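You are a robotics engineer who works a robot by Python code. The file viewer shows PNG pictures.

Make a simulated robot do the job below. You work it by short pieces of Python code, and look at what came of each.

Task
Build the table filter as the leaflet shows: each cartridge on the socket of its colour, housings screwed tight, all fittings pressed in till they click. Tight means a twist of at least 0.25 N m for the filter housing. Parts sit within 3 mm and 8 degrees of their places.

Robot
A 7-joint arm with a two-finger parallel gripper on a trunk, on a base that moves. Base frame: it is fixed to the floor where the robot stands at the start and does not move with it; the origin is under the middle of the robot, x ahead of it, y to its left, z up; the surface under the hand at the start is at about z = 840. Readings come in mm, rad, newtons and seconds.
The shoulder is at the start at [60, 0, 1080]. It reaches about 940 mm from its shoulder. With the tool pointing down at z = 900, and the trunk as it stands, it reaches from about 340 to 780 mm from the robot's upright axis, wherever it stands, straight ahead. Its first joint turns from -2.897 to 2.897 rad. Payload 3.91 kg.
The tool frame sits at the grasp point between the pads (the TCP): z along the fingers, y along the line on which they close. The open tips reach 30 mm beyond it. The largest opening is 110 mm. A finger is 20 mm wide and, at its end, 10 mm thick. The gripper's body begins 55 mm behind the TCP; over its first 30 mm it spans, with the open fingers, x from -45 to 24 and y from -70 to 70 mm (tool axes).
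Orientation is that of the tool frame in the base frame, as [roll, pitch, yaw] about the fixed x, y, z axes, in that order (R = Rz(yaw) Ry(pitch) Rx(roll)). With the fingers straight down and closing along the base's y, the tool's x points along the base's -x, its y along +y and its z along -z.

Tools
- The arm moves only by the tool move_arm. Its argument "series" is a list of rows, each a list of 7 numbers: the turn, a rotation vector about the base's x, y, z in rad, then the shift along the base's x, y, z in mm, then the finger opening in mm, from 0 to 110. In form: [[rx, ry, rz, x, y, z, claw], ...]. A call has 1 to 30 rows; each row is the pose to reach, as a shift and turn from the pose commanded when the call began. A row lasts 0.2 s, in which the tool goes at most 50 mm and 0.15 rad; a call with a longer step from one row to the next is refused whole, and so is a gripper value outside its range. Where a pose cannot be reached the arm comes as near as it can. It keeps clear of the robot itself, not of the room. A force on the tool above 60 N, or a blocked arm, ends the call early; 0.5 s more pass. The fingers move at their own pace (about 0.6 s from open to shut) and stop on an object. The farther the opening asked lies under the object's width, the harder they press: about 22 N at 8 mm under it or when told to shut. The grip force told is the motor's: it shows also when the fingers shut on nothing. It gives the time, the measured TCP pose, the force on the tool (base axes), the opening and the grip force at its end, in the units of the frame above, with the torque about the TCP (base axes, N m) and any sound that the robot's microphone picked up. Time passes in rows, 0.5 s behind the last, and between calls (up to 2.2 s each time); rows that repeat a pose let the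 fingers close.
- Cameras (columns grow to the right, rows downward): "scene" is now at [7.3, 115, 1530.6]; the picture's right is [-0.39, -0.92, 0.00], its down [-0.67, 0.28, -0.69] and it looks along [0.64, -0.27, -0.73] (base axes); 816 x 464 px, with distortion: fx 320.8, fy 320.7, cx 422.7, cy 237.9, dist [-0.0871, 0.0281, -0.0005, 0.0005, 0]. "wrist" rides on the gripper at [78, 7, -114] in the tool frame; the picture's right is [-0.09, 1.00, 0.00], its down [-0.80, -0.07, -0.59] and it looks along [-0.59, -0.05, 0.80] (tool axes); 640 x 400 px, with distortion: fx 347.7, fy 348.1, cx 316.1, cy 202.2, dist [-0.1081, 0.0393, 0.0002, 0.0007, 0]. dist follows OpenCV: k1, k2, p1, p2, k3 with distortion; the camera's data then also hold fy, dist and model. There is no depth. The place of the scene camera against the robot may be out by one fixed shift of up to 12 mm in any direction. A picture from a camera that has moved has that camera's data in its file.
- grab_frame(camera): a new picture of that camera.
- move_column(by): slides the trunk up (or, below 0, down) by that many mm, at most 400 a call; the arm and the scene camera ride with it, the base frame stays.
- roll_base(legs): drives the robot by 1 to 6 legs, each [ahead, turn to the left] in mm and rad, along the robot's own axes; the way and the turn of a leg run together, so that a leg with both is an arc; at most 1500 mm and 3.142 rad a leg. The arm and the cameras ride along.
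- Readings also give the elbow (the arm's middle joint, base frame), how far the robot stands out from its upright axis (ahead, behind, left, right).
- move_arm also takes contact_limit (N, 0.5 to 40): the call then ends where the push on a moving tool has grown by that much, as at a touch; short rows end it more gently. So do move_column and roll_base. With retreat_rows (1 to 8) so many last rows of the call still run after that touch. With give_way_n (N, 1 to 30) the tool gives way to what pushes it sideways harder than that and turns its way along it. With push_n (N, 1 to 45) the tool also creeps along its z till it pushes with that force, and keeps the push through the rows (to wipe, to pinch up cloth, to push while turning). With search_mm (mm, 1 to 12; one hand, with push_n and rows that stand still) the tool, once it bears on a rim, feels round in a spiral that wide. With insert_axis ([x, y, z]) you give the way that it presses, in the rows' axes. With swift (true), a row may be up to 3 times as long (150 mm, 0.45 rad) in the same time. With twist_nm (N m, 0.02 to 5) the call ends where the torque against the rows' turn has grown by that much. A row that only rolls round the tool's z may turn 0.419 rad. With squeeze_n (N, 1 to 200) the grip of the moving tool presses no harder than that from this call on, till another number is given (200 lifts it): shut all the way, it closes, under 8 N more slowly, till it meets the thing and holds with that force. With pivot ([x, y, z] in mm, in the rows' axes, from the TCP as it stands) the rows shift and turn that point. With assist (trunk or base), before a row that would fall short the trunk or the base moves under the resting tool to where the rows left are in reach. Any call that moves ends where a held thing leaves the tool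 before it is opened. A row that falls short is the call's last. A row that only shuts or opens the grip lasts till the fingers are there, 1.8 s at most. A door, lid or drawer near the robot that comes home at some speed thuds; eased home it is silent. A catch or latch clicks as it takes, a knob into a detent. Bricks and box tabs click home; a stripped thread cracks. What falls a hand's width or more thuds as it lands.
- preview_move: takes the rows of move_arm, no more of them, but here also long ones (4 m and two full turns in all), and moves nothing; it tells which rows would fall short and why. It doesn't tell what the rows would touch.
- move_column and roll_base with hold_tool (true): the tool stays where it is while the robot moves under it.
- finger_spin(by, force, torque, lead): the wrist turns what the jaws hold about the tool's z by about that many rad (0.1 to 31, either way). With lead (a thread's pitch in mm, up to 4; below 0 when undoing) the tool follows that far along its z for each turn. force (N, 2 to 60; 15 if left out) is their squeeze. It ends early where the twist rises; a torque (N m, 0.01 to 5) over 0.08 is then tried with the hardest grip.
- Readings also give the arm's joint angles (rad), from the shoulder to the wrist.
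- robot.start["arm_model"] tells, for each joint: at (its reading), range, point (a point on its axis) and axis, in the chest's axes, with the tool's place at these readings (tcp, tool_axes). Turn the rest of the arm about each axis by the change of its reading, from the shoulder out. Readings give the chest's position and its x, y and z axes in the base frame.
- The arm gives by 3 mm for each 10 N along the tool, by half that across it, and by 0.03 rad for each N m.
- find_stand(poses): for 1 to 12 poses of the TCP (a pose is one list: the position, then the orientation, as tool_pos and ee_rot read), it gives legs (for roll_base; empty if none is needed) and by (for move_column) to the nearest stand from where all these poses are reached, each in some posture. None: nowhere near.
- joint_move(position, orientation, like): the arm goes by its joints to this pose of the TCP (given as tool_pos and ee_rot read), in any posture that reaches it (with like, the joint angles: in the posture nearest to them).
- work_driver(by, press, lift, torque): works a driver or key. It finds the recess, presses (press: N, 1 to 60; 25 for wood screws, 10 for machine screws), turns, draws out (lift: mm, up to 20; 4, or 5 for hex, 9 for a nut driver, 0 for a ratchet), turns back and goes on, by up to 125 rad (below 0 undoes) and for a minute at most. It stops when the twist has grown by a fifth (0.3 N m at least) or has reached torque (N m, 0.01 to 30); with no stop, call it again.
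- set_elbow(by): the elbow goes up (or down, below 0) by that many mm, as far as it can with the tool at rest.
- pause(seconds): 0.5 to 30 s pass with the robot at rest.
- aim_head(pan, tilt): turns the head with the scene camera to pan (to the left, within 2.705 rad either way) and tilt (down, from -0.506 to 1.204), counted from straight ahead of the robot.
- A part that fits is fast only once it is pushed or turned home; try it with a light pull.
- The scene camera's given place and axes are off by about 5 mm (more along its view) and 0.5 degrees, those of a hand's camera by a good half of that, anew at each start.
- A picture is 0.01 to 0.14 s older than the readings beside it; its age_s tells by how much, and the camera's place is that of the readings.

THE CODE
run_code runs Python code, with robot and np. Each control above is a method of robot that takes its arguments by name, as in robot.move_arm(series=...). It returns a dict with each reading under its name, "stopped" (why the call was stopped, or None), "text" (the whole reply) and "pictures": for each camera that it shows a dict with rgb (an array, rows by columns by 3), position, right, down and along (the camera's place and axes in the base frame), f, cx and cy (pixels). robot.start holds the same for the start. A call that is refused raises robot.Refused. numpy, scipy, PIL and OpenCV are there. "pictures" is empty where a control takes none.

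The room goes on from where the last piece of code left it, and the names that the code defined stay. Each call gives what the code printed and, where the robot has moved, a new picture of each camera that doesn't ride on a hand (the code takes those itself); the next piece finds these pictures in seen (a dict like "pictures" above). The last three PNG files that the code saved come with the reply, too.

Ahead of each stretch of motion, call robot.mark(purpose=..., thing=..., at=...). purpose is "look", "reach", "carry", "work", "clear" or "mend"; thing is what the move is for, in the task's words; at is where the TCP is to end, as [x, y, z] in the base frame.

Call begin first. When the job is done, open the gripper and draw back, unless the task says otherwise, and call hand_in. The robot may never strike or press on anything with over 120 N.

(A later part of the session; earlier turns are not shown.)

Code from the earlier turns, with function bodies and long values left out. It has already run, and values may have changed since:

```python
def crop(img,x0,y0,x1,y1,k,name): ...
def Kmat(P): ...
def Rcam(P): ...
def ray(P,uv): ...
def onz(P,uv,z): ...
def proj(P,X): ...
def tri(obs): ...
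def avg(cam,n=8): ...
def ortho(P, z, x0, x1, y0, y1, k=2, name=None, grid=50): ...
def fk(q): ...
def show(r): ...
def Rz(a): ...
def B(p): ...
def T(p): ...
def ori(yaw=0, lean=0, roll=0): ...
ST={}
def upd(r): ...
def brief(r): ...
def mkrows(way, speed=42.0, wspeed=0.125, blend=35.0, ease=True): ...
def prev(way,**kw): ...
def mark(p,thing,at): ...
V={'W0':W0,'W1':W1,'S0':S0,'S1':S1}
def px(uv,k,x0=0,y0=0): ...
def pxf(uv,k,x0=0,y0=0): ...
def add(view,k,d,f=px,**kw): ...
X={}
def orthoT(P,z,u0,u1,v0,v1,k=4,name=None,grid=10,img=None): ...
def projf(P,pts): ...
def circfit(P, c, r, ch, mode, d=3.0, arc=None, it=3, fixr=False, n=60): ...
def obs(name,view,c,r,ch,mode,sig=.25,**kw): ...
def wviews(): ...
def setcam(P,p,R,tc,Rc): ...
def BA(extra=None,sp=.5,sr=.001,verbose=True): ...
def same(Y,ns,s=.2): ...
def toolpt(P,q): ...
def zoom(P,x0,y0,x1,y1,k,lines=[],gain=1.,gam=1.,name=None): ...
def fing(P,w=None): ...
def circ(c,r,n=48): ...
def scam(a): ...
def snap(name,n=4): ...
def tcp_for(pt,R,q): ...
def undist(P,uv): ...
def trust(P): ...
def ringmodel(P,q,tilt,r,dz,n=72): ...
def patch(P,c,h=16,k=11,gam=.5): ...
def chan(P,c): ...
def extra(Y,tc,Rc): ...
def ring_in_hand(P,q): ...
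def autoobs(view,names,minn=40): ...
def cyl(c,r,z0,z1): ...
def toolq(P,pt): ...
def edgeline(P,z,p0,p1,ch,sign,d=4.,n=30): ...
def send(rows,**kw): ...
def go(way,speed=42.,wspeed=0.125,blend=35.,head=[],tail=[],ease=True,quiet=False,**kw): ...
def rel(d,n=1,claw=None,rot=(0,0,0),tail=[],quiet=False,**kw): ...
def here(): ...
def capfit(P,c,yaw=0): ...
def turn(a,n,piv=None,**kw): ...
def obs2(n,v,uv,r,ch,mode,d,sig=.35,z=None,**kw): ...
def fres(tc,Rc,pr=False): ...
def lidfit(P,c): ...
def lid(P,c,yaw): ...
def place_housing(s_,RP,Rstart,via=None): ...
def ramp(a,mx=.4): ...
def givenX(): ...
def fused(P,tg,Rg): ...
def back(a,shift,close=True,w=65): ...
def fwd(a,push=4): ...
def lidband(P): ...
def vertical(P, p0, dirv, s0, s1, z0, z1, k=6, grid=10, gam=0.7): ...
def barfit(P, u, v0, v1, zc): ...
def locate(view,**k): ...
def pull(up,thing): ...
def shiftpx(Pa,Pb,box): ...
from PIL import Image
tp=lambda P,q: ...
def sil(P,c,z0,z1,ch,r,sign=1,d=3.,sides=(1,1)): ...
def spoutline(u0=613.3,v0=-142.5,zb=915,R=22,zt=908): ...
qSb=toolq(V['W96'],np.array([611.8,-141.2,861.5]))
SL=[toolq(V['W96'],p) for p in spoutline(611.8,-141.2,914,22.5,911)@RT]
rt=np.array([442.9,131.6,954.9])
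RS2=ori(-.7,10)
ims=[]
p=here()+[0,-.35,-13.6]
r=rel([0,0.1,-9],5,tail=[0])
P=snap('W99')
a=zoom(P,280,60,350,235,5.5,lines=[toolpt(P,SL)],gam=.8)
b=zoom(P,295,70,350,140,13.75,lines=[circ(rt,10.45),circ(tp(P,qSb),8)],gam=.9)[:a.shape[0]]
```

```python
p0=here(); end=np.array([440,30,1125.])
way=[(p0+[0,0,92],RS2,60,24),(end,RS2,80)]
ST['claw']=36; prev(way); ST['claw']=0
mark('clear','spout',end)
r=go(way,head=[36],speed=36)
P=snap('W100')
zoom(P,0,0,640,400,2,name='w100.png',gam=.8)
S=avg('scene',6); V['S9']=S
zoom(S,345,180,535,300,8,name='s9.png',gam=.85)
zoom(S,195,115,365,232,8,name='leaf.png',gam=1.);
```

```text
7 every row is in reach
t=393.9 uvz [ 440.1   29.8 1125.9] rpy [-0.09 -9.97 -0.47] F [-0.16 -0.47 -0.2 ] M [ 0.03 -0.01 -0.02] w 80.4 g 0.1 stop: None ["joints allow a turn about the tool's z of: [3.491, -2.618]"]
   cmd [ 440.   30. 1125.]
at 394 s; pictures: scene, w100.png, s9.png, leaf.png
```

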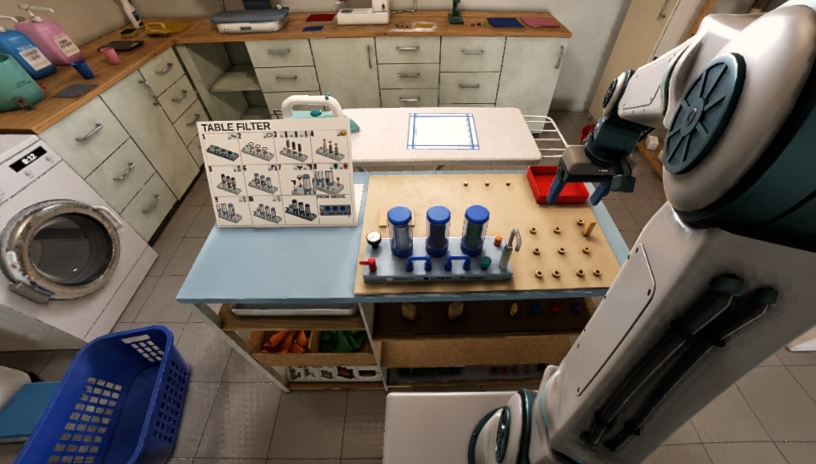

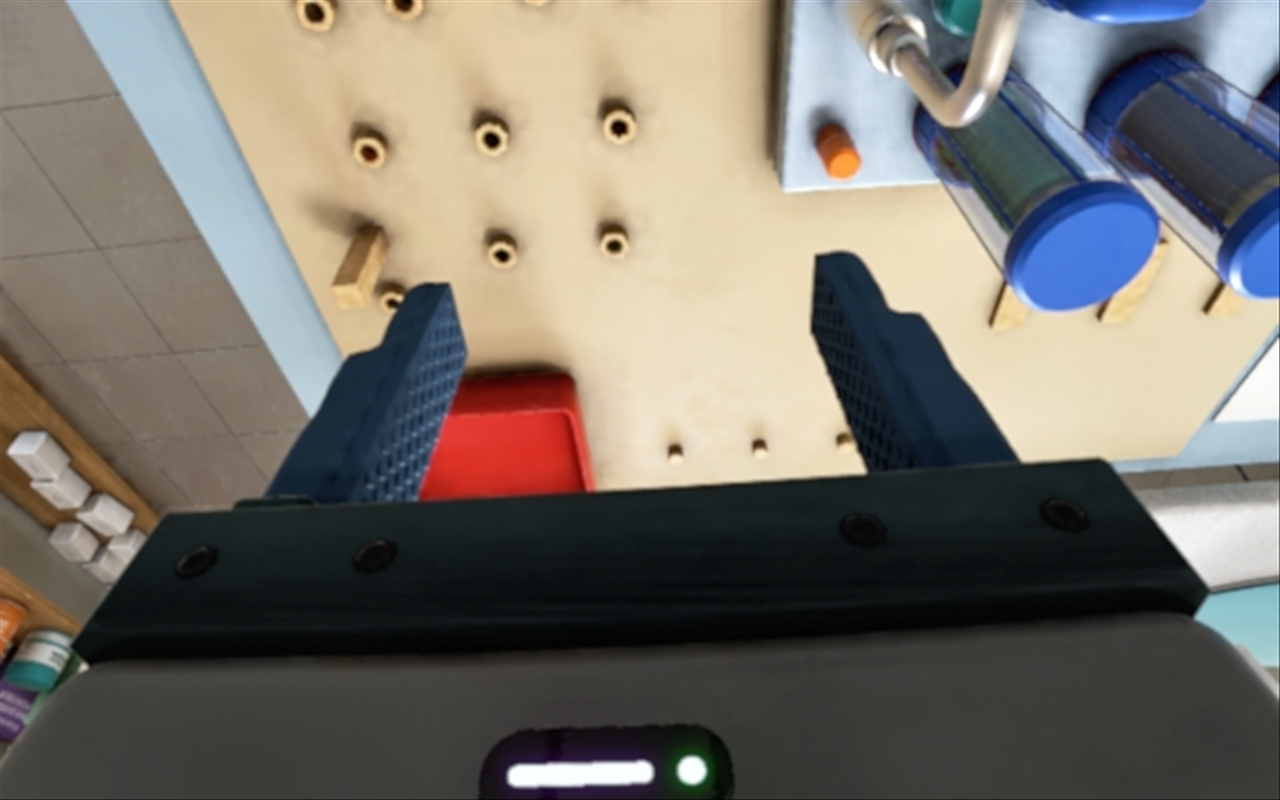

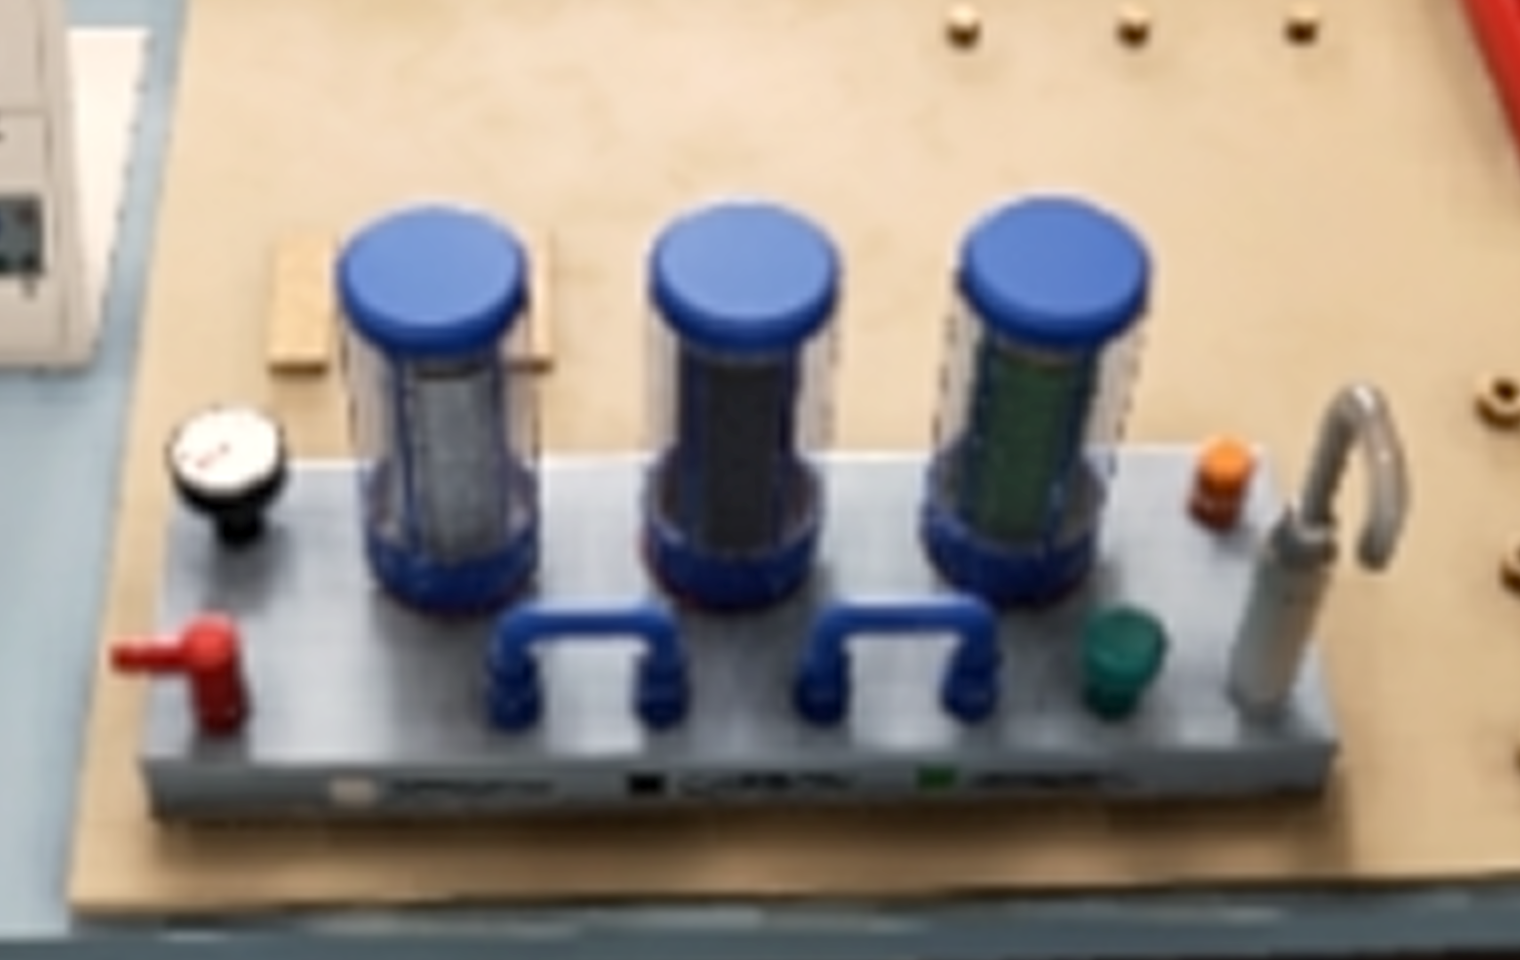

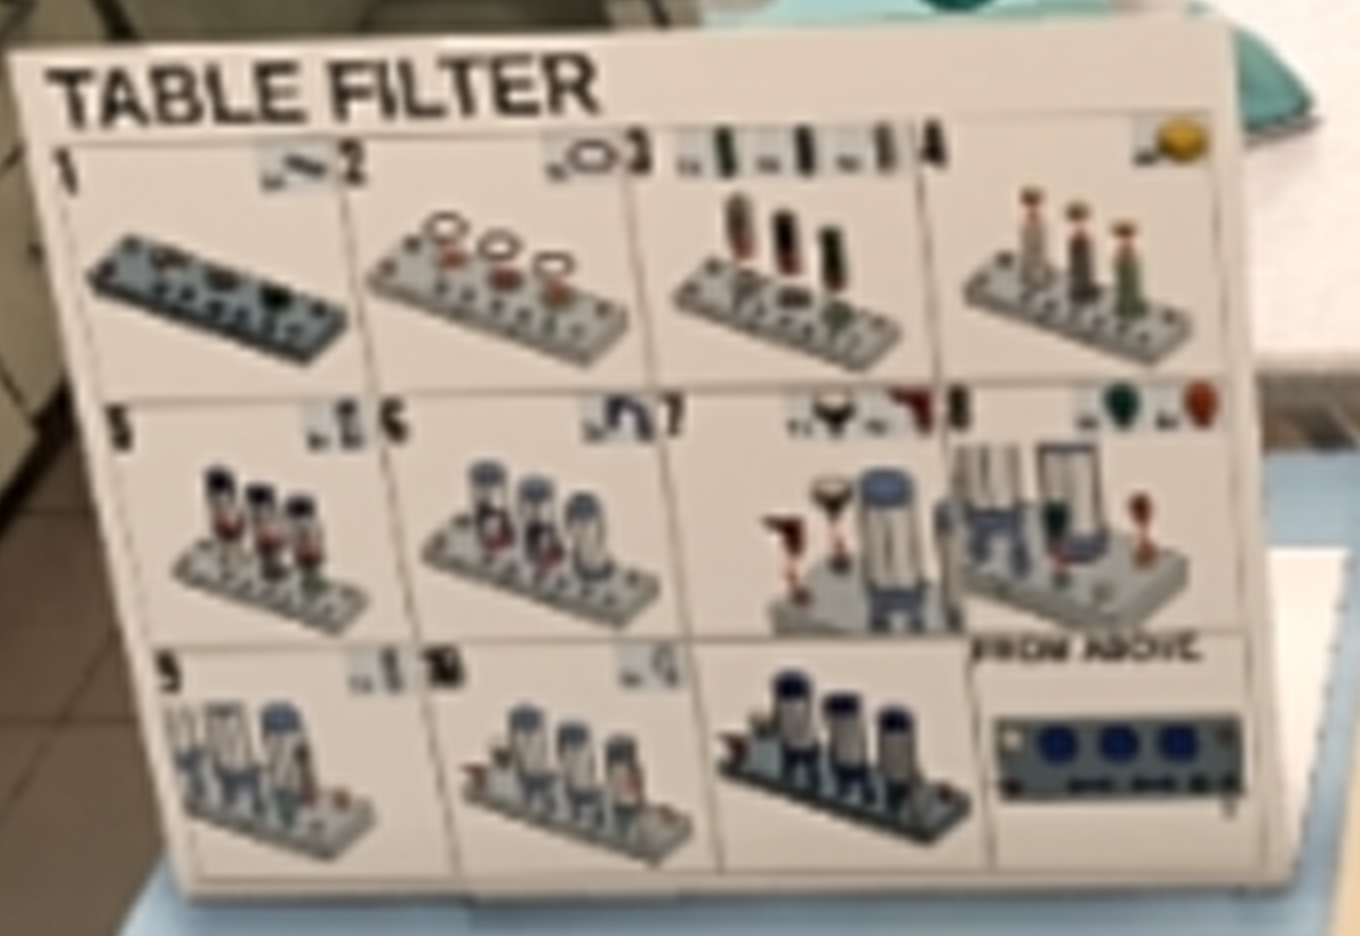

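Request:
hand_in()

```text
Handed in.
```

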